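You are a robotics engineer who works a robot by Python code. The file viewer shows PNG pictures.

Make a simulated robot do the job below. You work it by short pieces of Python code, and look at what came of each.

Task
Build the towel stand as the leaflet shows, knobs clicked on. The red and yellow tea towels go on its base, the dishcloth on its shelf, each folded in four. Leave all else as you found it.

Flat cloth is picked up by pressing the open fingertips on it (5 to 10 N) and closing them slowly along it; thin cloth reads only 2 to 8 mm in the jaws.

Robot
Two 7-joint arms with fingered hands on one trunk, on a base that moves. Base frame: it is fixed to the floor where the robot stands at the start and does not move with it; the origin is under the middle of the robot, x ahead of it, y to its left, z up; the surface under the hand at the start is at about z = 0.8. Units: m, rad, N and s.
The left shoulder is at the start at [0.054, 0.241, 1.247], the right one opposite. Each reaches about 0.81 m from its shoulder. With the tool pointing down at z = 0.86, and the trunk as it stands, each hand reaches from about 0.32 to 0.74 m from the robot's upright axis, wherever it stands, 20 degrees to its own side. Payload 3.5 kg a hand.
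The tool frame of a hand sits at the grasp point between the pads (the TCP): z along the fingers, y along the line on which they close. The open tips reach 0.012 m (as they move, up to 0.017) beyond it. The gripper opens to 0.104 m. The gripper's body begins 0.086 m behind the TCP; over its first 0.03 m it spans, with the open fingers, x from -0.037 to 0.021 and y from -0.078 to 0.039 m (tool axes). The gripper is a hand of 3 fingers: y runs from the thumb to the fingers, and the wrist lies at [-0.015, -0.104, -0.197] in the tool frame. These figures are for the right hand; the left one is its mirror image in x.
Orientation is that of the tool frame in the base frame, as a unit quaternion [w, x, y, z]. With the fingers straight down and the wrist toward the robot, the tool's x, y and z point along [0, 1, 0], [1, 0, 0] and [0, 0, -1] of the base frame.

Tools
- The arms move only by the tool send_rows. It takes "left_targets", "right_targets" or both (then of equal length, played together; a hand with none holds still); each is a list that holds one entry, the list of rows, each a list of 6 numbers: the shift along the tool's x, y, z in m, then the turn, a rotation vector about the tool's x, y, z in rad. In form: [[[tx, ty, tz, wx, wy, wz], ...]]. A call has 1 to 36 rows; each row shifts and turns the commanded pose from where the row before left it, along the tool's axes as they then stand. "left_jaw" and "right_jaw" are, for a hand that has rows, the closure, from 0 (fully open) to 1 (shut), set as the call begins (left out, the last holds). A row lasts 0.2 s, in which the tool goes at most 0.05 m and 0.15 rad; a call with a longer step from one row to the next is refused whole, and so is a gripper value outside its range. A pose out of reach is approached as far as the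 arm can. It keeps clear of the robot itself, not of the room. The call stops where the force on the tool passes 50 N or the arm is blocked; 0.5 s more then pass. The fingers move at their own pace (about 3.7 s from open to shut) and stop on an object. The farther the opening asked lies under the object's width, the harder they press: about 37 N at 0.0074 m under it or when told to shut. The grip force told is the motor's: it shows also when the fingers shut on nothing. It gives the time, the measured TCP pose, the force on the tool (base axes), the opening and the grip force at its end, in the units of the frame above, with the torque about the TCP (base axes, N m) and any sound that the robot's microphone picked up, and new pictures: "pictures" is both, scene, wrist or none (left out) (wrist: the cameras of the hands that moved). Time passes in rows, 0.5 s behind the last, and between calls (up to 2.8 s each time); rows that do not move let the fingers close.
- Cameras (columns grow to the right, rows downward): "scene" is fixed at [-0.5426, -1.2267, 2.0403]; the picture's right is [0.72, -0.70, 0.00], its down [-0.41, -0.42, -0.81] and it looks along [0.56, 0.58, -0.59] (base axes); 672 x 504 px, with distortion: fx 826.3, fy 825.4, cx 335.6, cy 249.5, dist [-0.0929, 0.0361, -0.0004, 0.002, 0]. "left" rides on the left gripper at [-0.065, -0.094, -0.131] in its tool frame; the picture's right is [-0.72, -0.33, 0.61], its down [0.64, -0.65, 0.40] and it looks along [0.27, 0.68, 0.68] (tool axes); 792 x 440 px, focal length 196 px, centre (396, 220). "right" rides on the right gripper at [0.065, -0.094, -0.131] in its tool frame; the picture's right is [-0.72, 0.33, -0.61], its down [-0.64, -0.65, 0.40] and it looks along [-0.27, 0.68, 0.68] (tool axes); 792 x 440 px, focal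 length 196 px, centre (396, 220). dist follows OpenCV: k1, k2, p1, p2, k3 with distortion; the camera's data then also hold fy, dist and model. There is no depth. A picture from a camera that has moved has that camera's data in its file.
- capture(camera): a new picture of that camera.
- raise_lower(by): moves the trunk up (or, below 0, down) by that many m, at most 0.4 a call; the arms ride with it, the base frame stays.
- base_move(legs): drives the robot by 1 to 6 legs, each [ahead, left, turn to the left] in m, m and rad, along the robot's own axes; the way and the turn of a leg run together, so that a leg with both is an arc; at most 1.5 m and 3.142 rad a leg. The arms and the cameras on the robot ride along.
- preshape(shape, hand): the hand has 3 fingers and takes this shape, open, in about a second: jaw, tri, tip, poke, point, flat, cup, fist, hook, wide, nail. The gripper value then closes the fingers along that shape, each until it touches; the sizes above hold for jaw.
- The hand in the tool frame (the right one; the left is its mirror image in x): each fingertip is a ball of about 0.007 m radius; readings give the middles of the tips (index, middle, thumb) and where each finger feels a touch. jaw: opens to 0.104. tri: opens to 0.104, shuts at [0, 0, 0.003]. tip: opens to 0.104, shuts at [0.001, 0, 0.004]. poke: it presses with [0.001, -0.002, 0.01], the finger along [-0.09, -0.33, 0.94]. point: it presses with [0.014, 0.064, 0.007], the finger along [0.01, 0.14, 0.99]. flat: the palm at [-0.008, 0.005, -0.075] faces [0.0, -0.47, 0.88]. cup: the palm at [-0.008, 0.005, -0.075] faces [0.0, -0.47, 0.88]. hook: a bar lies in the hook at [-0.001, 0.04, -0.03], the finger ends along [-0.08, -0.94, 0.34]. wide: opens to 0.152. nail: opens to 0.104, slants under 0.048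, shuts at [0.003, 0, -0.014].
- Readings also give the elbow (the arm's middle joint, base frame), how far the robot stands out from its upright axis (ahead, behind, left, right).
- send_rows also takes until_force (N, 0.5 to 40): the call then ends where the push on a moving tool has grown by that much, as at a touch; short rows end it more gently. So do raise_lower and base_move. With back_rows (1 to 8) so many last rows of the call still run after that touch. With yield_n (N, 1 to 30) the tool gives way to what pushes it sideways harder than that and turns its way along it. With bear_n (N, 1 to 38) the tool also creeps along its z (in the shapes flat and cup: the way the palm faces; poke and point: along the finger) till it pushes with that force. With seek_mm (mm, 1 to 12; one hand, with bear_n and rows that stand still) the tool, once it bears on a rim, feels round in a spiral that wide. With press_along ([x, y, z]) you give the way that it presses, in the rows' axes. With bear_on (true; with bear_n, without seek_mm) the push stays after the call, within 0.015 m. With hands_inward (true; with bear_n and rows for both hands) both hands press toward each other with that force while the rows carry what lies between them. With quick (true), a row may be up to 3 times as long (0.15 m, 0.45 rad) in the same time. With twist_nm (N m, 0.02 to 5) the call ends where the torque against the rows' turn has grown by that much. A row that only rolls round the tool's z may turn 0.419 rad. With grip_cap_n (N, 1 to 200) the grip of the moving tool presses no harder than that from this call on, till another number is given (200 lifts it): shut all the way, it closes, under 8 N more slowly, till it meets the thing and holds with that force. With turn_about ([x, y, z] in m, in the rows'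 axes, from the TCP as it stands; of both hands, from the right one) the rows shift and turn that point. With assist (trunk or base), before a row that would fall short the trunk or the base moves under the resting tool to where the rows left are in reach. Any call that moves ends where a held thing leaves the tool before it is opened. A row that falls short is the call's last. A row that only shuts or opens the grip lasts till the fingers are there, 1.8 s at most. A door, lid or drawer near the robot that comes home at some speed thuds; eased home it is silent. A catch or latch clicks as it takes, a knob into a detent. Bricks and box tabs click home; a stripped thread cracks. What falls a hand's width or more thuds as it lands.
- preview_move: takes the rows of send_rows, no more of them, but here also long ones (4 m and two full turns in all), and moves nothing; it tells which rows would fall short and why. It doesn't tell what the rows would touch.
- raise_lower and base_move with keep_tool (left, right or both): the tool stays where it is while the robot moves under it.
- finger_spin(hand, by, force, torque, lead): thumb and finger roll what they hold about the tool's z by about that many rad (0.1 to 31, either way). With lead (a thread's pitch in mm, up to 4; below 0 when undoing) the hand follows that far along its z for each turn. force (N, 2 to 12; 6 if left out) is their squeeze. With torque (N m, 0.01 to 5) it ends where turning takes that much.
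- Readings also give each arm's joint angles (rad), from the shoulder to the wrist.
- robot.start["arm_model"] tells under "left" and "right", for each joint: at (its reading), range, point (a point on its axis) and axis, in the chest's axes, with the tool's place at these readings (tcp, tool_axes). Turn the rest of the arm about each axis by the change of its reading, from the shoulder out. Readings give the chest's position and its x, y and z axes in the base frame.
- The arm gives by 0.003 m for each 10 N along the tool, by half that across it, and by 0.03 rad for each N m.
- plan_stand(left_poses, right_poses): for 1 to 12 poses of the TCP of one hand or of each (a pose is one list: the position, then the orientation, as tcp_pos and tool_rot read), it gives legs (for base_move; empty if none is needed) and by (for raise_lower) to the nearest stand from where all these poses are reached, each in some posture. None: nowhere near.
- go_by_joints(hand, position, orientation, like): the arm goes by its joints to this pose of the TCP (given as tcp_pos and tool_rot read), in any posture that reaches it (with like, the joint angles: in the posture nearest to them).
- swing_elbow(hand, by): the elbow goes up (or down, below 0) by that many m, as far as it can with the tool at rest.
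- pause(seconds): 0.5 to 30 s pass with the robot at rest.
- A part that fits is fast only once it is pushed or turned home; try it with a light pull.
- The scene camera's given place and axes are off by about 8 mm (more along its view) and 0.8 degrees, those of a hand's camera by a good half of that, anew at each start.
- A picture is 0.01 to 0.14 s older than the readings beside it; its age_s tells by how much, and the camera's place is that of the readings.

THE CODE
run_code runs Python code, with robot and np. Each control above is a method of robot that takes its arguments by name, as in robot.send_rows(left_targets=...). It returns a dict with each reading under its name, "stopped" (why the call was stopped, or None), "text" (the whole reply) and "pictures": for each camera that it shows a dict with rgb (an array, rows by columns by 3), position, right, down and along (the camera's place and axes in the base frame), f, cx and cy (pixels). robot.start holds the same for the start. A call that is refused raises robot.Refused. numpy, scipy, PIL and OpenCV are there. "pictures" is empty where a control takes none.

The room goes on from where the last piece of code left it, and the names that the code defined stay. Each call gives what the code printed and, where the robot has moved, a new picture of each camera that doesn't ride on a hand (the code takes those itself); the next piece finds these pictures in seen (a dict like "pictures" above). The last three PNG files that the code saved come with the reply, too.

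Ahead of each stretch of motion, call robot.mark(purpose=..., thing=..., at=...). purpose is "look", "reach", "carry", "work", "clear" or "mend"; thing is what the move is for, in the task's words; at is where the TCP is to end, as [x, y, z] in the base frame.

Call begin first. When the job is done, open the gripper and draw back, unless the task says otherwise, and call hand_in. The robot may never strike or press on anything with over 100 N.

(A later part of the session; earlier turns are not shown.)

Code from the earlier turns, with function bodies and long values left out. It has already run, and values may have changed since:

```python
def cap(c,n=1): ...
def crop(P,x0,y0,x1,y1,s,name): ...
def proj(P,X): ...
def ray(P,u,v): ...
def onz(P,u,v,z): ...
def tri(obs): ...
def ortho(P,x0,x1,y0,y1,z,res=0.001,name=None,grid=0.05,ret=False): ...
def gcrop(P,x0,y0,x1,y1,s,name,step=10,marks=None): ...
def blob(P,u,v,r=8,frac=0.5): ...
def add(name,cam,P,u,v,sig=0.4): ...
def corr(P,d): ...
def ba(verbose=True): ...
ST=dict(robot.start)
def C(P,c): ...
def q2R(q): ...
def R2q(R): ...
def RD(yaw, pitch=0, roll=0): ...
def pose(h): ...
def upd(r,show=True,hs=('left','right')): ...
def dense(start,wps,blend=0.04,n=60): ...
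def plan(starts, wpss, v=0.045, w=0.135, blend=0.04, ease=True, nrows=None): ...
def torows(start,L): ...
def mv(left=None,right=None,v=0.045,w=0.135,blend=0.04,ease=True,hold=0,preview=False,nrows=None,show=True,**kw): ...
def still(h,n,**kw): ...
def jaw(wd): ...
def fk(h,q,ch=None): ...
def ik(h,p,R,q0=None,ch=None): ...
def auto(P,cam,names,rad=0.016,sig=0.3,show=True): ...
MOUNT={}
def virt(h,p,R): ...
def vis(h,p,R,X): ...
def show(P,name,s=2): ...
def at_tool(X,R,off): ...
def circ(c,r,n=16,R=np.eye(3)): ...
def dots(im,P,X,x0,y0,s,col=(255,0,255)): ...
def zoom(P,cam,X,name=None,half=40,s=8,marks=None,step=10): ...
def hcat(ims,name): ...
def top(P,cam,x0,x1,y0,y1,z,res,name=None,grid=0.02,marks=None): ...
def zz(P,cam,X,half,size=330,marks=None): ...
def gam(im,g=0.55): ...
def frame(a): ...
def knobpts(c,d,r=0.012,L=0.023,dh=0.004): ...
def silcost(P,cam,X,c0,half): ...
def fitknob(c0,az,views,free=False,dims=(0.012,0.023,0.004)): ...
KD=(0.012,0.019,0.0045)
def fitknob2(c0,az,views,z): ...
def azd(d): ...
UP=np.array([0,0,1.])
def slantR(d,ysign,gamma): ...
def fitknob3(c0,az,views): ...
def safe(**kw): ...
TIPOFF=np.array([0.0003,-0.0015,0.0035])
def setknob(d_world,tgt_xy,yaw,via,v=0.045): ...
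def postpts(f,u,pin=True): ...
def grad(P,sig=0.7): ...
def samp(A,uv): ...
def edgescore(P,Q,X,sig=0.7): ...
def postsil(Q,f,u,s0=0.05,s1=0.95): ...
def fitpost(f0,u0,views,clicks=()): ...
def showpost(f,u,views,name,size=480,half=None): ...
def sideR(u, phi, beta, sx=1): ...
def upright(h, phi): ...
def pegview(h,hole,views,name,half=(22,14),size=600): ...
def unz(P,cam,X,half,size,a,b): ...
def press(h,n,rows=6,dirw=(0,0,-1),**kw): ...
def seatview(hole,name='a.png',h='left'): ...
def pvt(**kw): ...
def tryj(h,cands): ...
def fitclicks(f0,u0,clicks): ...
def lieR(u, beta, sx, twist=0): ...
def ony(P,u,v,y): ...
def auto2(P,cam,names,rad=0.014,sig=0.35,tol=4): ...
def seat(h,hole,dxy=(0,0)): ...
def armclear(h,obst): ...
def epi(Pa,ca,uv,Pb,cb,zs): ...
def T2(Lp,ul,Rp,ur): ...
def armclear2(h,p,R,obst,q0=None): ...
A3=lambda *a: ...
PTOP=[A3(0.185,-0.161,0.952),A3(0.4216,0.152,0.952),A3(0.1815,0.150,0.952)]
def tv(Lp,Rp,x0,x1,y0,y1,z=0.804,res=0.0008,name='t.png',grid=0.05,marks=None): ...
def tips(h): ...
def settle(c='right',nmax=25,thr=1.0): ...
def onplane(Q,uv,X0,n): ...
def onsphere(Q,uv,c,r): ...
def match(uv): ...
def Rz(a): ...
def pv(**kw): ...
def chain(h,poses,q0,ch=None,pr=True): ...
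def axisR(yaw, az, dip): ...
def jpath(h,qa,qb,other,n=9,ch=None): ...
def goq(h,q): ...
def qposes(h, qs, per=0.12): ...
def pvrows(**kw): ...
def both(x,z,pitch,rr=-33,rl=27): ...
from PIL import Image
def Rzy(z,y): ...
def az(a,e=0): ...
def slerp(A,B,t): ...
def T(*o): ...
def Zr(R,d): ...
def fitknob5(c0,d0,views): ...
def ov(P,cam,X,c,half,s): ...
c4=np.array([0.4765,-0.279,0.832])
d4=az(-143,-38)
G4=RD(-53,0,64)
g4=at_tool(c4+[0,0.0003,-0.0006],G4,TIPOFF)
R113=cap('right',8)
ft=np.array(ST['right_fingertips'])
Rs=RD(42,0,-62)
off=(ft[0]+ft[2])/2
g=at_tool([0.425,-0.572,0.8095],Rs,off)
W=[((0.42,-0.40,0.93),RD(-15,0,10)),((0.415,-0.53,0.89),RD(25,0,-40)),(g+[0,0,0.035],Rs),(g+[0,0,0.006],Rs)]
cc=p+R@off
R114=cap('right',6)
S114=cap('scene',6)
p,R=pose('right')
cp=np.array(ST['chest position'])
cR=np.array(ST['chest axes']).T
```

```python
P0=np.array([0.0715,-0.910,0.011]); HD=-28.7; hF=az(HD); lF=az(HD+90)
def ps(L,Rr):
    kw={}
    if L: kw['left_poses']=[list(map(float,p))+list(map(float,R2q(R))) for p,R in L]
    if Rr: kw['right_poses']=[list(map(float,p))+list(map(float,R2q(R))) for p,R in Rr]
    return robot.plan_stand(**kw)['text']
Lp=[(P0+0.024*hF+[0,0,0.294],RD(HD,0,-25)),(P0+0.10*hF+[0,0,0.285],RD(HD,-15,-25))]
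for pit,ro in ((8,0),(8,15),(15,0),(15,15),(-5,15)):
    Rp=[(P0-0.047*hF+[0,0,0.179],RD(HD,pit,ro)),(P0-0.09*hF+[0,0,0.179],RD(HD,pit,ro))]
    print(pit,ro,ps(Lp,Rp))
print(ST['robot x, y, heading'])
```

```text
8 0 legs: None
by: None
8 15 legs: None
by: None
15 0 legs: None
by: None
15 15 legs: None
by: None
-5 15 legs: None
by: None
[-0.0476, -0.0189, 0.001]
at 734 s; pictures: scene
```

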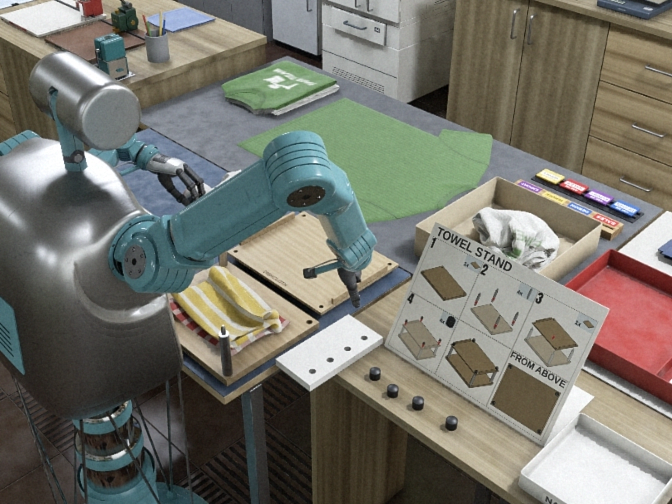

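```python
bx,by,_=ST['robot x, y, heading']
def rel(a,l,z): return np.array([bx+a,by+l,z])
for z in (0.19,0.24,0.30):
    for R,nm in ((RD(0,0,0),'0'),(RD(0,-20,0),'-20'),(RD(0,8,0),'8'),(RD(90,0,0),'y90'),(RD(-90,10,0),'y-90')):
        print(z,nm,ps(None,[(rel(0.36,-0.15,z),R)]).replace('\n',' '))
print(ps([(rel(0.43,-0.12,0.305),RD(0,0,-25))],None).replace('\n',' '))
print(ps([(rel(0.43,0.0,0.305),RD(0,0,-25))],None).replace('\n',' '))
```

```text
0.19 0 legs: None by: None
0.19 -20 legs: [[-0.075, -0.15, 0.0], [0.0, 0.0, 1.047]] by: -0.3
0.19 8 legs: None by: None
0.19 y90 legs: None by: None
0.19 y-90 legs: None by: None
0.24 0 legs: [] by: -0.3
0.24 -20 legs: [] by: -0.3
0.24 8 legs: [] by: -0.3
0.24 y90 legs: [] by: -0.3
0.24 y-90 legs: [[-0.075, 0.0, 0.0], [0.0, 0.0, 1.047]] by: -0.3
0.3 0 legs: [] by: -0.3
0.3 -20 legs: [] by: -0.3
0.3 8 legs: [] by: -0.3
0.3 y90 legs: [] by: -0.3
0.3 y-90 legs: [[-0.075, 0.0, 0.0], [0.0, 0.0, 1.047]] by: -0.3
legs: [[-0.075, -0.075, 0.0], [0.0, 0.0, -0.524]] by: -0.3
legs: [] by: -0.3
at 734 s; pictures: scene
```

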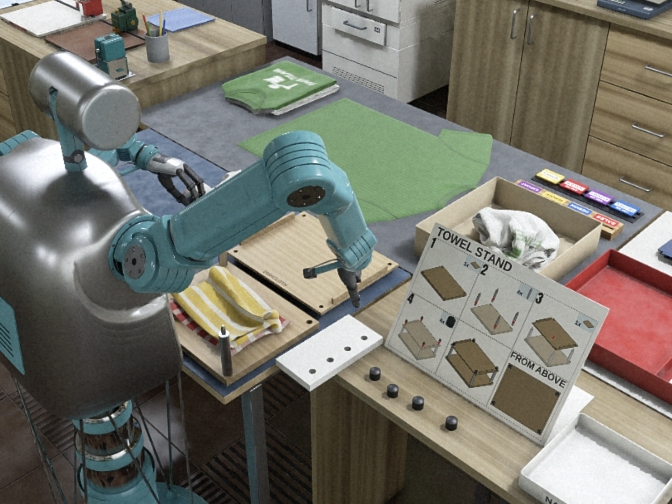

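```python
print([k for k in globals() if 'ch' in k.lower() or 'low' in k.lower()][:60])
def zmin(h,a,l,R,lo=0.1,hi=0.5):
    for i in range(6):
        m=(lo+hi)/2; t=ps([(rel(a,l,m),R)] if h=='left' else None,[(rel(a,l,m),R)] if h=='right' else None)
        if 'legs: []' in t: hi=m
        else: lo=m
    return round(hi,3)
for R,nm in ((RD(0,8,0),'p8'),(RD(0,-15,0),'p-15')):
    for a in (0.30,0.36,0.42):
        print(nm,a,[zmin('right',a,l,R) for l in (-0.05,-0.15,-0.25)])
for a in (0.38,0.44): print('left',a,[zmin('left',a,l,RD(0,0,-25)) for l in (0.0,-0.07,-0.14)])
```

```text
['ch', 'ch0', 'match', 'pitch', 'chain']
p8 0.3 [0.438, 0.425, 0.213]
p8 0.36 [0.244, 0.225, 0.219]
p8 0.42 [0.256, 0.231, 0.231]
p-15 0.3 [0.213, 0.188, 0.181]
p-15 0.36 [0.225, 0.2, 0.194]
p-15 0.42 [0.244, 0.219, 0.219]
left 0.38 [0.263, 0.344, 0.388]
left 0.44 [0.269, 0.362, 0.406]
at 734 s; pictures: scene
```

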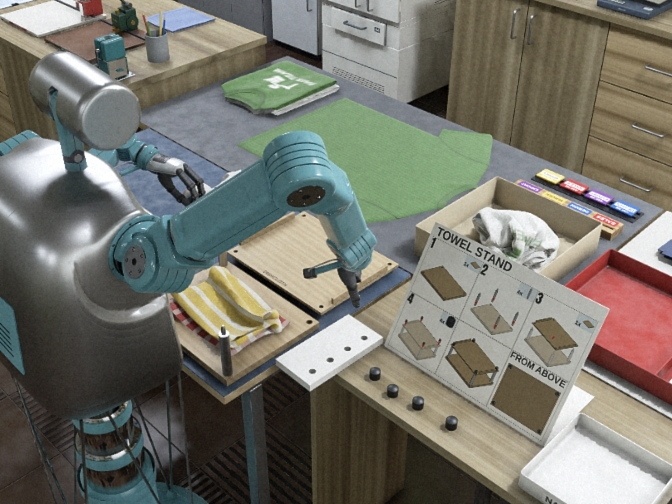

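```python
cp=np.array(ST['chest position']); cR=np.array(ST['chest axes']).T
qn=[0.2,0.4,0.0,1.8,0.5,-1.0,0.3]
HP=np.array([0.315,-0.265,0.81])
def test(name,R,db,q0s):
    ch=(cp+np.array(db),cR); out=[]
    for q0 in q0s:
        q,e,ea,pts=ik('right',HP,R,q0,ch)
        out.append('%s e%.3f el%s'%(np.round(q,2).tolist(),e,np.round(pts[3],2).tolist()))
    print(name,db,'wrist',np.round(pts[5],2),'cam',np.round(HP+R@MOUNT['right'][0],2)); [print('    ',o) for o in out]
for db in ((0,0.15,0),(-0.1,0.15,-0.1),(-0.1,-0.15,-0.1)):
    test('sup',RD(180,-90,15),db,[[0,0.2,0,1.8,0,-0.5,2.8],[0,0.2,0,1.8,-1.2,-0.5,-2.0],[0,0.2,0,1.8,1.2,-0.5,2.0]])
    test('nat',RD(0,90,20),db,[[0,0.2,0,1.5,2.5,-1,-2.4],[0,0.2,0,1.5,0,1,0]])
    test('nat70',RD(0,70,25),db,[[0,0.2,0,1.5,2.5,-1,-2.4],[0,0.2,0,1.5,0,1,0]])
```

```text
sup (0, 0.15, 0) wrist [ 0.13 -0.2   0.91] cam [ 0.17 -0.29  0.9 ]
     [-0.45, -0.05, 0.35, 1.97, 0.27, -0.52, 2.97] e0.000 el[-0.13, -0.1, 0.98]
     [-0.53, 0.58, -0.12, 1.97, -0.49, -0.61, -1.97] e0.000 el[-0.12, -0.27, 1.03]
     [-0.3, -0.34, 0.62, 1.97, 0.55, -0.66, 2.4] e0.000 el[-0.08, -0.02, 0.97]
nat (0, 0.15, 0) wrist [ 0.13 -0.34  0.73] cam [ 0.17 -0.25  0.72]
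     [0.23, 0.35, 0.58, 0.2, 2.52, -1.96, -2.55] e0.018 el[0.07, -0.23, 0.98]
     [0.21, 0.42, -0.15, 0.2, 0.08, 1.94, 0.51] e0.018 el[0.07, -0.23, 0.98]
nat70 (0, 0.15, 0) wrist [ 0.12 -0.36  0.77] cam [ 0.15 -0.26  0.77]
     [-0.11, 0.39, 0.29, 0.83, 2.78, -1.42, -2.3] e0.000 el[-0.02, -0.23, 0.98]
     [-0.13, 0.56, -0.09, 0.83, 0.06, 1.4, 0.67] e0.000 el[-0.02, -0.27, 0.99]
sup (-0.1, 0.15, -0.1) wrist [ 0.13 -0.2   0.91] cam [ 0.17 -0.29  0.9 ]
     [-0.09, -0.1, 0.39, 2.11, 0.12, -0.99, 2.97] e0.000 el[-0.12, -0.09, 0.85]
     [-0.2, 0.7, -0.13, 2.11, -0.06, -0.96, -2.25] e0.000 el[-0.13, -0.3, 0.92]
     [0.02, -0.3, 0.56, 2.11, 0.16, -1.02, 2.69] e0.000 el[-0.09, -0.04, 0.86]
nat (-0.1, 0.15, -0.1) wrist [ 0.13 -0.35  0.71] cam [ 0.17 -0.25  0.72]
     [0.15, 0.35, 0.32, 0.83, 2.82, -1.46, -2.4] e0.000 el[-0.05, -0.22, 0.87]
     [0.12, 0.5, -0.04, 0.83, 0.07, 1.44, 0.57] e0.000 el[-0.06, -0.25, 0.89]
nat70 (-0.1, 0.15, -0.1) wrist [ 0.12 -0.36  0.77] cam [ 0.15 -0.26  0.77]
     [-0.08, 0.45, 0.29, 1.26, 2.74, -1.0, -2.08] e0.000 el[-0.11, -0.25, 0.88]
     [-0.11, 0.71, -0.08, 1.26, 0.16, 0.96, 0.72] e0.000 el[-0.11, -0.3, 0.92]
sup (-0.1, -0.15, -0.1) wrist [ 0.11 -0.31  0.9 ] cam [ 0.17 -0.29  0.9 ]
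     [-0.29, -0.37, -0.12, 2.11, -0.22, -0.77, 2.97] e0.052 el[-0.17, -0.3, 0.88]
     [-0.13, -0.33, -0.48, 1.89, -0.94, -1.05, -2.47] e0.000 el[-0.13, -0.3, 0.87]
     [-0.29, -0.37, -0.12, 2.11, -0.22, -0.77, 2.97] e0.052 el[-0.17, -0.3, 0.88]
nat (-0.1, -0.15, -0.1) wrist [ 0.13 -0.35  0.71] cam [ 0.17 -0.25  0.72]
     [-0.03, -0.21, 0.08, 1.25, 2.61, -1.16, -2.79] e0.000 el[-0.1, -0.35, 0.85]
     [-0.01, 0.03, -0.27, 1.25, -0.07, 1.08, 0.08] e0.000 el[-0.1, -0.41, 0.85]
nat70 (-0.1, -0.15, -0.1) wrist [ 0.12 -0.36  0.77] cam [ 0.15 -0.26  0.77]
     [-0.19, -0.1, -0.05, 1.64, 2.49, -0.62, -2.43] e0.000 el[-0.15, -0.38, 0.86]
     [-0.14, 0.17, -0.33, 1.64, 0.05, 0.52, 0.18] e0.000 el[-0.13, -0.45, 0.85]
at 734 s; pictures: none, as the robot has not moved
```

```python
ch=(cp+[0,0.14,0],cR)
RT=RD(90,0,-25)
qb,e,ea,pts=ik('right',np.array([0.49,0.15,0.96]),RT,[0.8,0.2,-0.6,1.4,0.8,-1.2,-1.0],ch); print(np.round(qb,2),e)
def jcheck(h,qa,qb,ch=None,n=11,obst=None):
    qa=np.array(qa,float); qb=np.array(qb,float); obst=obst or PTOP
    for t in np.linspace(0,1,n):
        p,R,pts=fk(h,qa+(qb-qa)*t,ch); cam=p+R@MOUNT[h][0]
        segs=[(pts[1],pts[3],0.055),(pts[3],pts[5],0.045),(pts[5],p,0.04),(cam,cam+[0,0,1e-4],0.022)]; d=9
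        for X in obst:
            for a,b,r_ in segs: s=np.clip((X-a)@(b-a)/((b-a)@(b-a)),0,1); d=min(d,np.linalg.norm(a+s*(b-a)-X)-r_)
        print('%.1f'%t,np.round(p,3),'elbow',np.round(pts[3],2),'wrist',np.round(pts[5],2),'clear %.3f'%d)
jcheck('right',ST['right_joint angles'],qb,ch)
```

```text
[ 0.83  0.09 -0.69  1.53  0.76 -1.3  -0.91] 2.734403914608021e-07
0.0 [ 0.39  -0.19   1.021] elbow [ 0.15 -0.31  1.44] wrist [ 0.31 -0.26  1.22] clear 0.178
0.1 [ 0.415 -0.258  1.032] elbow [ 0.1  -0.36  1.41] wrist [ 0.3  -0.31  1.22] clear 0.197
0.2 [ 0.424 -0.313  1.024] elbow [ 0.07 -0.4   1.36] wrist [ 0.29 -0.34  1.2 ] clear 0.200
0.3 [ 0.426 -0.345  0.997] elbow [ 0.04 -0.42  1.3 ] wrist [ 0.28 -0.36  1.17] clear 0.192
0.4 [ 0.43  -0.348  0.958] elbow [ 0.03 -0.42  1.23] wrist [ 0.29 -0.36  1.13] clear 0.174
0.5 [ 0.441 -0.318  0.915] elbow [ 0.04 -0.41  1.16] wrist [ 0.31 -0.33  1.09] clear 0.150
0.6 [ 0.459 -0.257  0.882] elbow [ 0.07 -0.37  1.1 ] wrist [ 0.33 -0.29  1.06] clear 0.130
0.7 [ 0.48  -0.171  0.867] elbow [ 0.11 -0.33  1.06] wrist [ 0.37 -0.22  1.05] clear 0.116
0.8 [ 0.498 -0.068  0.875] elbow [ 0.15 -0.27  1.03] wrist [ 0.4  -0.14  1.06] clear 0.073
0.9 [0.503 0.042 0.908] elbow [ 0.19 -0.2   1.03] wrist [ 0.42 -0.05  1.09] clear 0.029
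1.0 [0.49 0.15 0.96] elbow [ 0.23 -0.13  1.04] wrist [0.42 0.05 1.15] clear 0.028
at 734 s; pictures: none, as the robot has not moved
```

```python
for tp_,R_ in (((0.47,0.05,1.08),RD(80,15,-25)),((0.47,0.08,1.05),RD(85,25,-30))):
    qb,e,ea,pts=ik('right',np.array(tp_),R_,[0.8,0.6,-0.8,1.6,1.2,-1.3,-0.7],ch); print(np.round(qb,2),e)
    jcheck('right',ST['right_joint angles'],qb,ch,n=9)
```

```text
[ 0.9   0.55 -0.63  1.96  1.1  -1.18 -0.54] 4.818978814718028e-07
0.0 [ 0.39  -0.19   1.021] elbow [ 0.15 -0.31  1.44] wrist [ 0.31 -0.26  1.22] clear 0.178
0.1 [ 0.409 -0.248  1.039] elbow [ 0.1  -0.36  1.41] wrist [ 0.29 -0.3   1.22] clear 0.197
0.2 [ 0.416 -0.285  1.039] elbow [ 0.06 -0.4   1.36] wrist [ 0.28 -0.32  1.21] clear 0.198
0.4 [ 0.421 -0.293  1.025] elbow [ 0.04 -0.42  1.3 ] wrist [ 0.28 -0.33  1.19] clear 0.186
0.5 [ 0.433 -0.269  1.007] elbow [ 0.04 -0.42  1.23] wrist [ 0.29 -0.31  1.17] clear 0.169
0.6 [ 0.451 -0.215  0.997] elbow [ 0.06 -0.4   1.16] wrist [ 0.31 -0.28  1.16] clear 0.157
0.8 [ 0.469 -0.137  1.005] elbow [ 0.11 -0.37  1.12] wrist [ 0.34 -0.23  1.16] clear 0.166
0.9 [ 0.478 -0.045  1.034] elbow [ 0.16 -0.32  1.09] wrist [ 0.37 -0.16  1.19] clear 0.156
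1.0 [0.47 0.05 1.08] elbow [ 0.22 -0.26  1.09] wrist [ 0.38 -0.08  1.23] clear 0.115
[ 0.72  0.52 -0.61  1.95  1.11 -0.92 -0.73] 4.2372305058160393e-07
0.0 [ 0.39  -0.19   1.021] elbow [ 0.15 -0.31  1.44] wrist [ 0.31 -0.26  1.22] clear 0.178
0.1 [ 0.407 -0.242  1.033] elbow [ 0.1  -0.36  1.41] wrist [ 0.29 -0.3   1.22] clear 0.192
0.2 [ 0.413 -0.274  1.028] elbow [ 0.06 -0.4   1.36] wrist [ 0.28 -0.32  1.2 ] clear 0.187
0.4 [ 0.419 -0.28   1.01 ] elbow [ 0.04 -0.42  1.29] wrist [ 0.28 -0.33  1.18] clear 0.171
0.5 [ 0.43  -0.255  0.988] elbow [ 0.04 -0.42  1.22] wrist [ 0.28 -0.31  1.15] clear 0.147
0.6 [ 0.447 -0.2    0.974] elbow [ 0.05 -0.4   1.15] wrist [ 0.3  -0.28  1.13] clear 0.128
0.8 [ 0.465 -0.12   0.977] elbow [ 0.09 -0.37  1.1 ] wrist [ 0.33 -0.23  1.12] clear 0.131
0.9 [ 0.476 -0.024  1.003] elbow [ 0.14 -0.32  1.06] wrist [ 0.35 -0.16  1.13] clear 0.125
1.0 [0.47 0.08 1.05] elbow [ 0.19 -0.25  1.05] wrist [ 0.37 -0.08  1.17] clear 0.078
at 734 s; pictures: none, as the robot has not moved
```

```python
robot.mark(purpose='mend',thing='shelf, tipped up to serve as a scoop for the fallen post',at=[0.507,0.189,0.836])
upd(robot.base_move(legs=[[0,0.14,0]])); print(ST['robot x, y, heading'])
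ok=tryj('right',[((0.47,0.05,1.08),RD(80,15,-25),[0.9,0.55,-0.63,1.96,1.1,-1.18,-0.54])])
LW=[((0.44,0.37,1.02),RD(-10,10,0)),((0.47,0.36,1.01),RD(55,-30,-15)),((0.49,0.32,0.985),RD(90,-65,-32))]
RW=[((0.485,0.11,1.02),RD(85,8,-25)),((0.50,0.17,0.95),RD(90,2,-25)),((0.507,0.189,0.885),RD(90,0,-25))]
print(pv(left=LW,right=RW))
chain('left',LW,ST['left_joint angles']); chain('right',RW,ST['right_joint angles'])
```

```text
t 735.4 stopped: None
  left [0.3899 0.361  0.9897] yaw -70.1 z [ 0.2  -0.54 -0.82] F [-1.1, 1.4, -1.7] w 0.022 g 0.0
  right [ 0.3896 -0.1893  1.0209] yaw 50.1 z [ 0.13 -0.11 -0.99] F [-1.1, -0.4, 0.3] w 0.037 g 0.1
[-0.0517, 0.1224, 0.008]
[ 0.9   0.55 -0.63  1.96  1.1  -1.18 -0.54] 0.0 path x max 0.478 z min 0.998 y -0.290..0.050
t 739.4 stopped: None
  right [0.4692 0.0508 1.0801] yaw 80.1 z [ 0.46  0.16 -0.87] F [-0.7, -0.1, 0.3] w 0.037 g 0.0
[0.92, 0.564, -0.656, 1.965, 1.105, -1.164, -0.531]
OK
[0.44 0.37 1.02] [ 0.42  0.35 -0.03  2.22  0.42 -1.67  0.12] 0.0 0.0 elbow [0.12 0.46 0.99] forearm down -47
[0.47 0.36 1.01] [ 0.89 -0.37  0.53  1.72 -0.61 -1.98  0.5 ] 0.0148 0.019 elbow [0.23 0.27 1.07] forearm down -31
[0.49  0.32  0.985] [ 0.64 -0.37  0.54  1.9  -0.04 -1.96  1.58] 0.0 0.0 elbow [0.18 0.27 1.02] forearm down -27
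[0.485 0.11  1.02 ] [ 0.96  0.38 -0.82  1.75  1.   -1.15 -0.64] 0.0 0.0 elbow [ 0.24 -0.21  1.08] forearm down -23
[0.5  0.17 0.95] [ 0.99  0.18 -0.96  1.44  0.93 -1.06 -0.79] 0.0 0.0 elbow [ 0.25 -0.15  1.08] forearm down -12
[0.507 0.189 0.885] [ 0.95  0.08 -1.02  1.21  0.89 -0.92 -0.88] 0.0 0.0 elbow [ 0.24 -0.12  1.06] forearm down -1
at 739 s; pictures: scene
```

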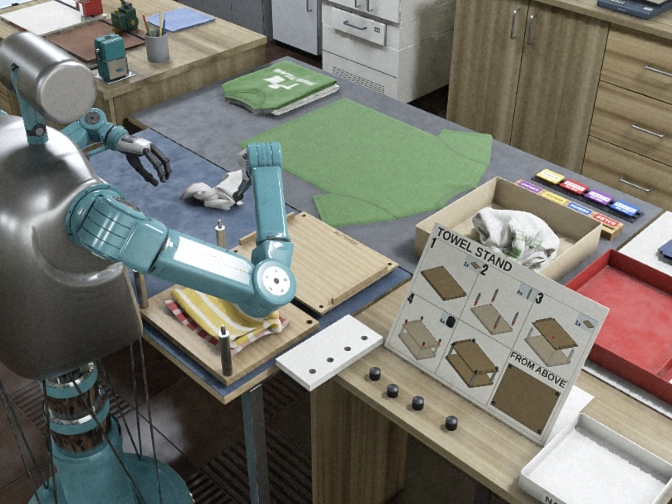

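```python
LW=[((0.44,0.37,1.01),RD(-10,20,0)),((0.48,0.36,0.99),RD(55,-15,-30)),((0.50,0.32,0.975),RD(90,-65,-32))]
safe(left=LW,right=RW,left_jaw=jaw(0.06),right_jaw=jaw(0.03),hold=1)
print(ST['left_joint angles'],ST['right_joint angles'],ST['left_elbow'],ST['right_elbow']); print(armclear('right',PTOP))
R115=cap('right',8); L115=cap('left',8)
show(R115,'r.png'); show(L115,'l.png')
```

```text
t 746.0 stopped: None
  left [0.5001 0.3192 0.9749] yaw 90.4 z [ 0.53 -0.77 -0.36] F [-2.1, 2.6, -3.0] w 0.0592 g 0.1
  right [0.5069 0.1895 0.8852] yaw 89.9 z [ 0.42  0.   -0.91] F [-2.2, -0.7, 0.7] w 0.0297 g 0.1
  | left joints allow a turn about the tool's z of: [6.283, -1.047] | right joints allow a turn about the tool's z of: [1.047, -0.873]
[0.485, 0.232, -0.009, 1.84, 0.604, -1.719, 2.241] [0.948, 0.082, -1.021, 1.215, 0.895, -0.92, -0.88] [0.145, 0.432, 0.991] [0.2449, -0.119, 1.064]
[[0.079, 0.089, 0.332, 0.309], [0.287, 0.092, 0.052, 0.046], [0.243, 0.213, 0.247, 0.198]]
at 746 s; pictures: scene, r.png, l.png
```

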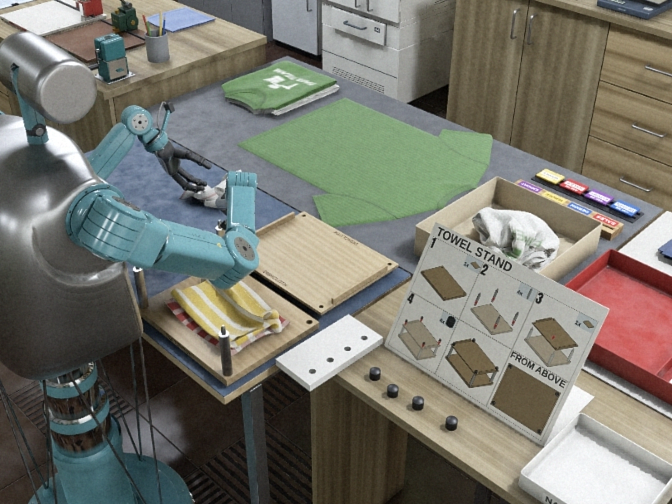

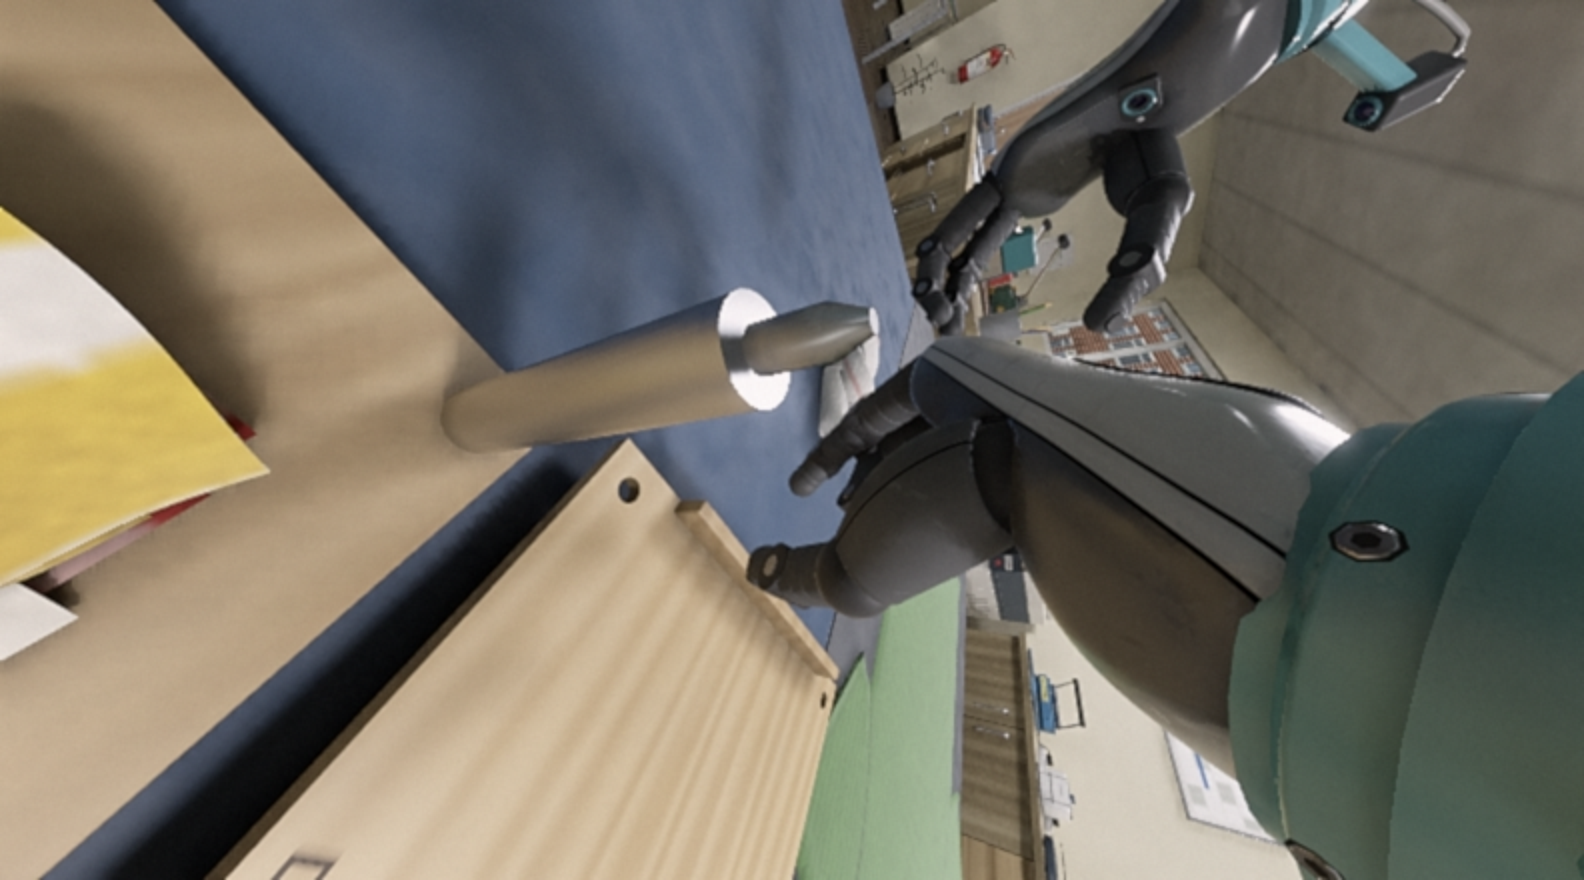

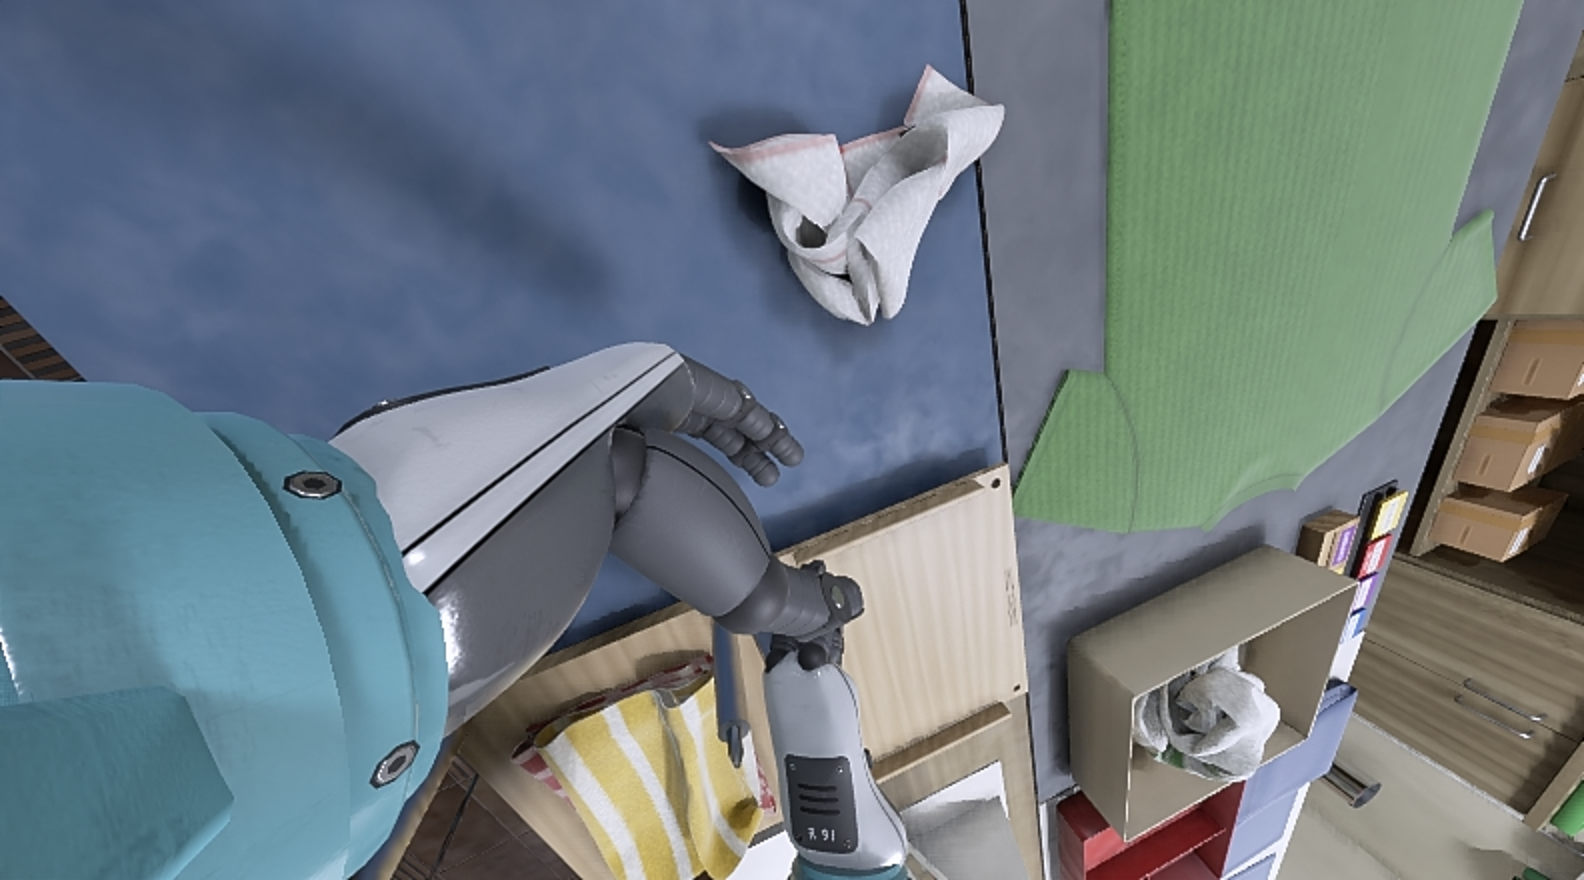

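```python
QR=C(R115,'right'); QL=C(L115,'left')
gcrop(R115,300,210,430,360,8,'r.png',10)
print('sNL',onz(QR,628/2,490/2,0.8235),'corner',onz(QR,628/2,438/2,0.8235),'sFL',onz(QR,823/2,700/2,0.8235),onz(QL,996/2,483/2,0.8235))
P1=np.array([0.492,0.1883,0.8385]);P2=np.array([0.692,0.1915,0.8385])
mk=[proj(QR,X)[0][0] for X in (P1+[0,.003,0],P1-[0,.003,0],P1+[0,.003,-.015],P1+[0,-.003,-.015],P2+[0,.003,0],P2-[0,.003,0])]
gcrop(R115,300,210,430,360,8,'r.png',10,marks=mk)
```

```text
sNL [0.4732958 0.1751733 0.8235   ] corner [0.45727199 0.19116113 0.8235    ] sFL [0.71154225 0.17930557 0.8235    ] [0.71418232 0.17546734 0.8235    ]
at 746 s; pictures: r.png
```

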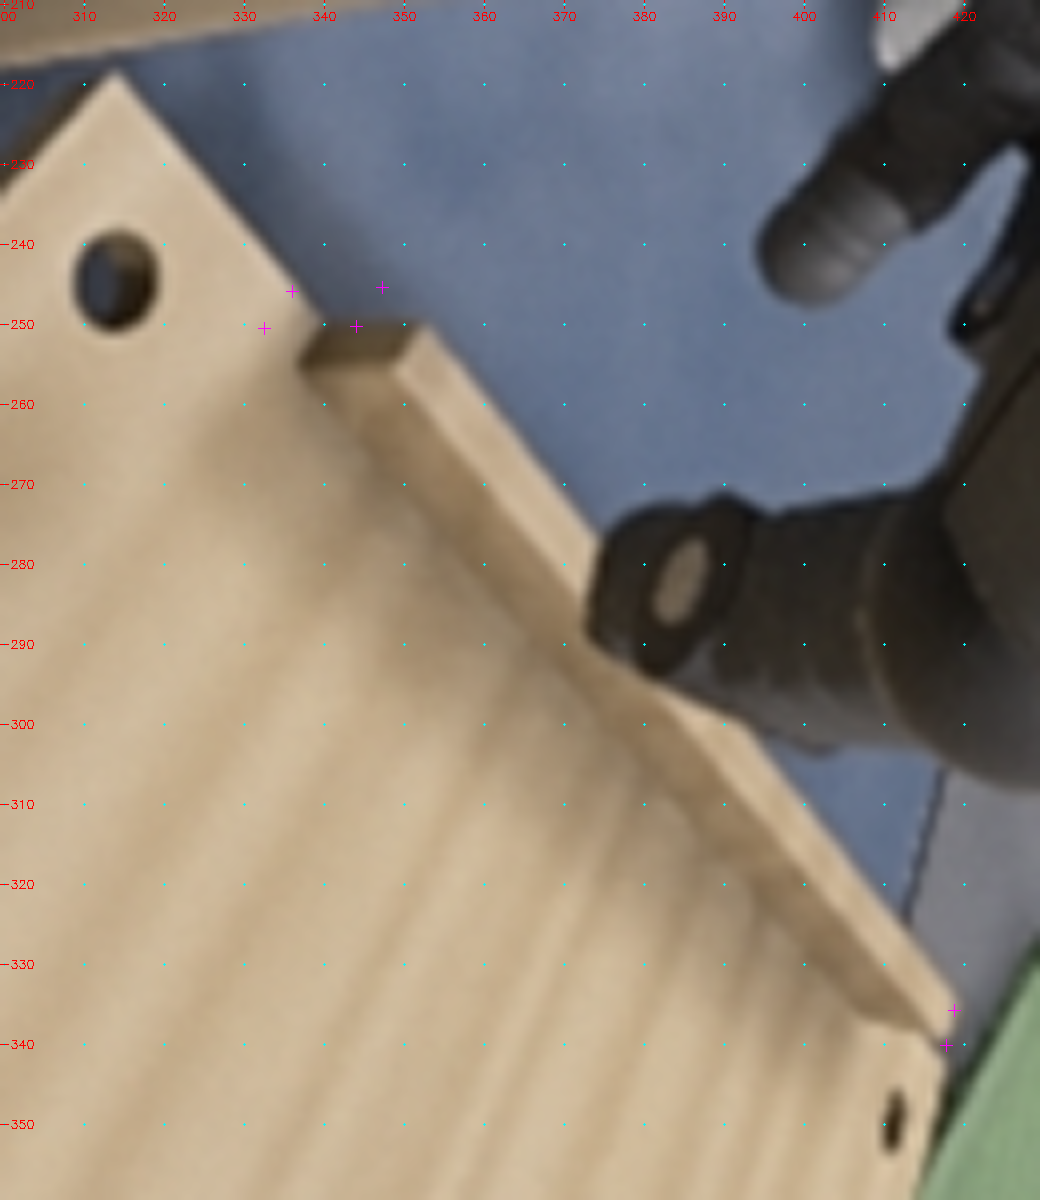

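```python
RT=RD(91,0,-14); g=at_tool([0.514,0.1886,0.8325],RT,TIPOFF); print(g)
print(armclear2('right',g,RT,PTOP))
safe(right=[(g+[0,0,0.012],RT)],v=0.02)
safe(right=[(g+[0,0,-0.0005],RT)],v=0.005,ease=False,until_force=3)
still('right',9,right_jaw=1.0,grip_cap_n=20); print(ST['right_fingertips'])
p0,R0=pose('right'); F0=np.array(ST['right_wrist_force'])
safe(right=[(p0+[0,-0.0005,0.012],R0)],v=0.006,hold=2)
print('dF',np.array(ST['right_wrist_force'])-F0,ST['right_fingertips'])
S116=cap('scene',4); R116=cap('right',4); show(R116,'r.png')
```

```text
[0.51341827 0.19009007 0.83596861]
(array([ 1.  , -0.09, -0.92,  0.73,  1.12, -0.94, -1.2 ]), np.float64(0.0), [np.float64(0.12), np.float64(0.036), np.float64(0.205)])
t 747.3 stopped: None
  right [0.5135 0.19   0.8473] yaw 91.0 z [ 0.24  0.01 -0.97] F [-0.9, 0.5, 0.2] w 0.0297 g 0.1
  | right joints allow a turn about the tool's z of: [1.571, -0.175]
t 748.2 stopped: None
  right [0.5139 0.19   0.8366] yaw 91.0 z [ 0.24 -0.   -0.97] F [-0.9, 0.4, 0.5] w 0.0297 g 0.0
  | right_touch: [-, -, [0.0038, -0.0271, 0.0113]] | right joints allow a turn about the tool's z of: [1.571, -0.175]
t 751.6 stopped: None
  right [0.5137 0.1899 0.8354] yaw 91.0 z [ 0.24 -0.   -0.97] F [-1.6, 0.0, 0.5] w 0.0062 g 20.4
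  | left_mean force: [-2.03, 1.8, -3.63] | right_mean force: [-1.21, 0.05, 0.64] | right_touch: [[0.002, 0.0011, 0.0026], -, [0.0003, -0.0084, 0.0027]] | right joints allow a turn about the tool's z of: [1.571, -0.175]
[[0.0019, 0.0052, 0.0026], [-0.0084, -0.0033, -0.0588], [0.0001, -0.0117, 0.0016]]
t 752.9 stopped: None
  right [0.5139 0.1892 0.8474] yaw 91.0 z [ 0.24 -0.   -0.97] F [-1.6, -0.4, -2.1] w 0.0057 g 20.1
  | left_mean force: [-2.04, 2.0, -3.29] | right_mean force: [-1.4, -0.57, -2.1] | right_touch: [[0.0022, 0.0008, 0.0031], -, [-0.0005, -0.0072, 0.0027]] | right joints allow a turn about the tool's z of: [1.745, -0.175]
dF [ 0.  -0.4 -2.6] [[0.0019, 0.0052, 0.0026], [-0.0084, -0.0033, -0.0588], [0.0001, -0.0117, 0.0016]]
at 753 s; pictures: scene, r.png
```

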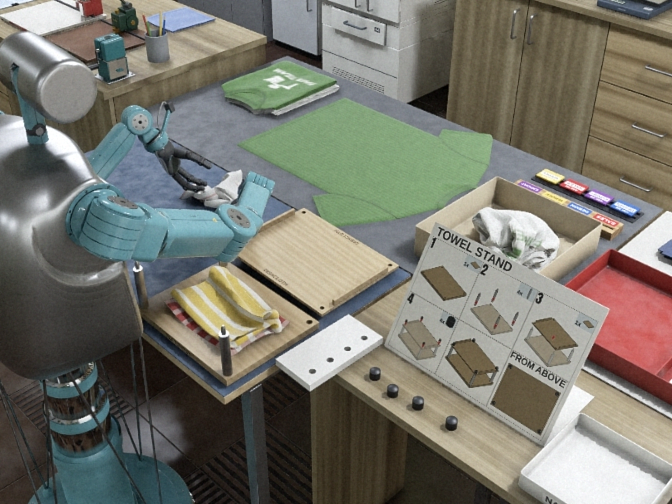

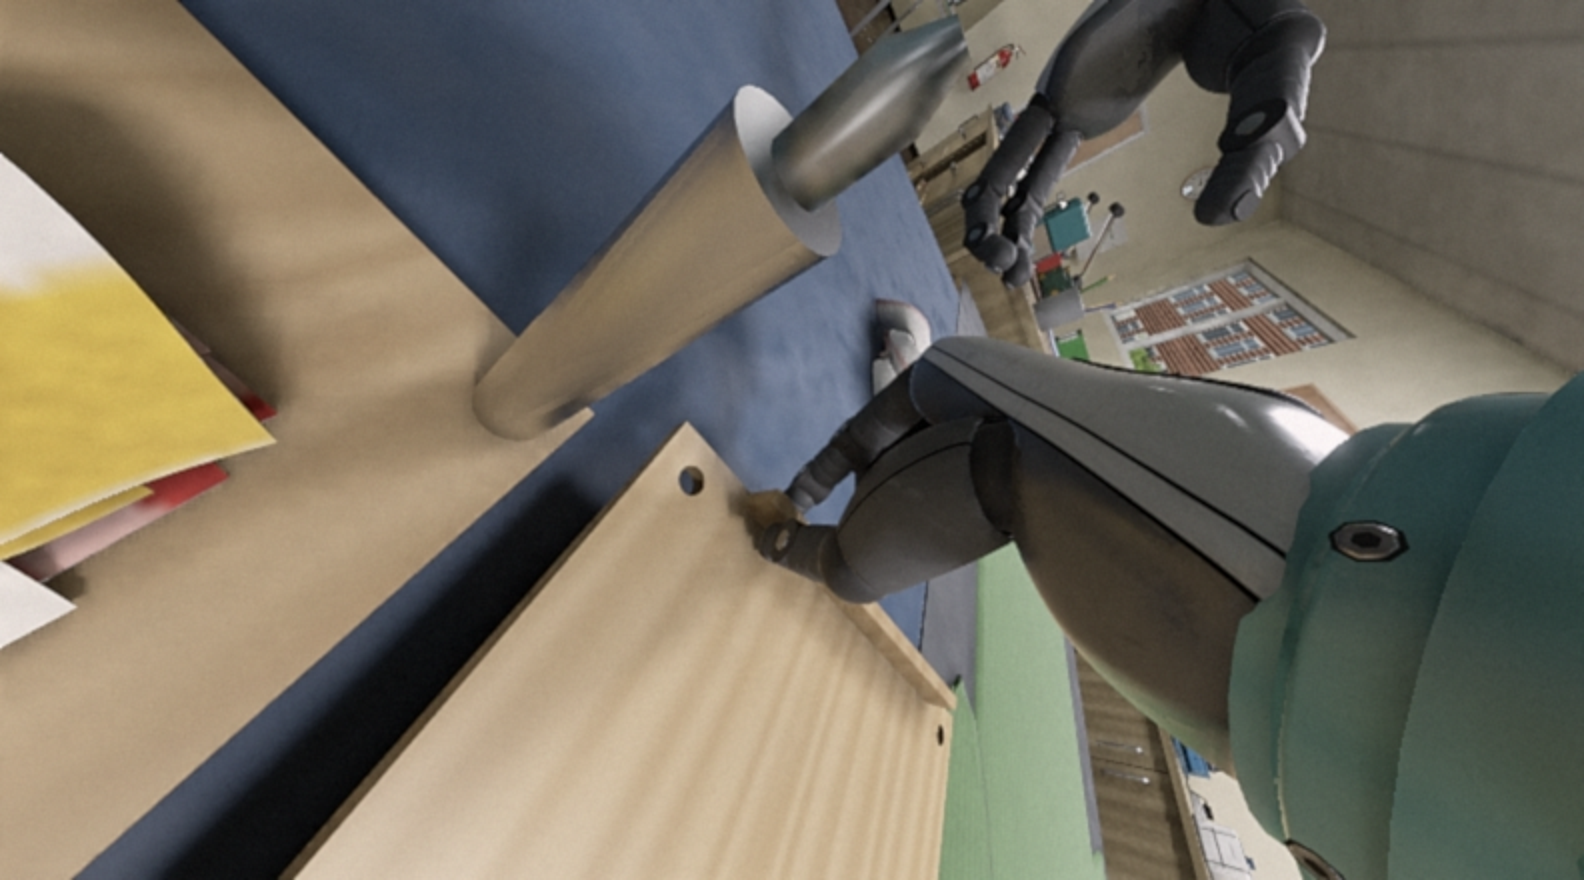

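```python
def arc(th):
    t=np.radians(th); pin=np.array([0.5145+0.0,-0.1525+0.3411*np.cos(t)-0.014*np.sin(t),0.801+0.3411*np.sin(t)+0.014*np.cos(t)])
    R=RD(91,th,-14); return (at_tool(pin,R,TIPOFF),R)
W=[arc(t) for t in (9,14,20)]
print([np.round(w[0],3) for w in W],[armclear2('right',w[0],w[1],PTOP)[2] for w in W])
safe(right=W,v=0.012,hold=2,blend=0.01)
print(ST['right_fingertips'])
S117=cap('scene',6); R117=cap('right',6); L117=cap('left',6); show(R117,'r.png'); show(L117,'l.png'); gcrop(S117,150,120,430,360,4,'s.png',20)
```

```text
[array([0.514, 0.183, 0.872]), array([0.514, 0.176, 0.901]), array([0.514, 0.163, 0.935])] [[np.float64(0.109), np.float64(0.06), np.float64(0.231)], [np.float64(0.101), np.float64(0.079), np.float64(0.238)], [np.float64(0.095), np.float64(0.106), np.float64(0.25)]]
t 755.6 stopped: None
  right [0.5135 0.1631 0.935 ] yaw 90.9 z [ 0.24  0.34 -0.91] F [0.0, 1.6, -2.8] w 0.0057 g 20.4
  | left_mean force: [-2.16, 2.26, -3.4] | right_mean force: [0.08, 1.56, -2.75] | right_touch: [[0.0005, 0.0013, 0.0029], -, [-0.0005, -0.0086, 0.0036]] | right joints allow a turn about the tool's z of: [1.92, -0.698]
[[0.0019, 0.0052, 0.0026], [-0.0084, -0.0033, -0.0588], [0.0001, -0.0117, 0.0016]]
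at 756 s; pictures: scene, r.png, l.png, s.png
```

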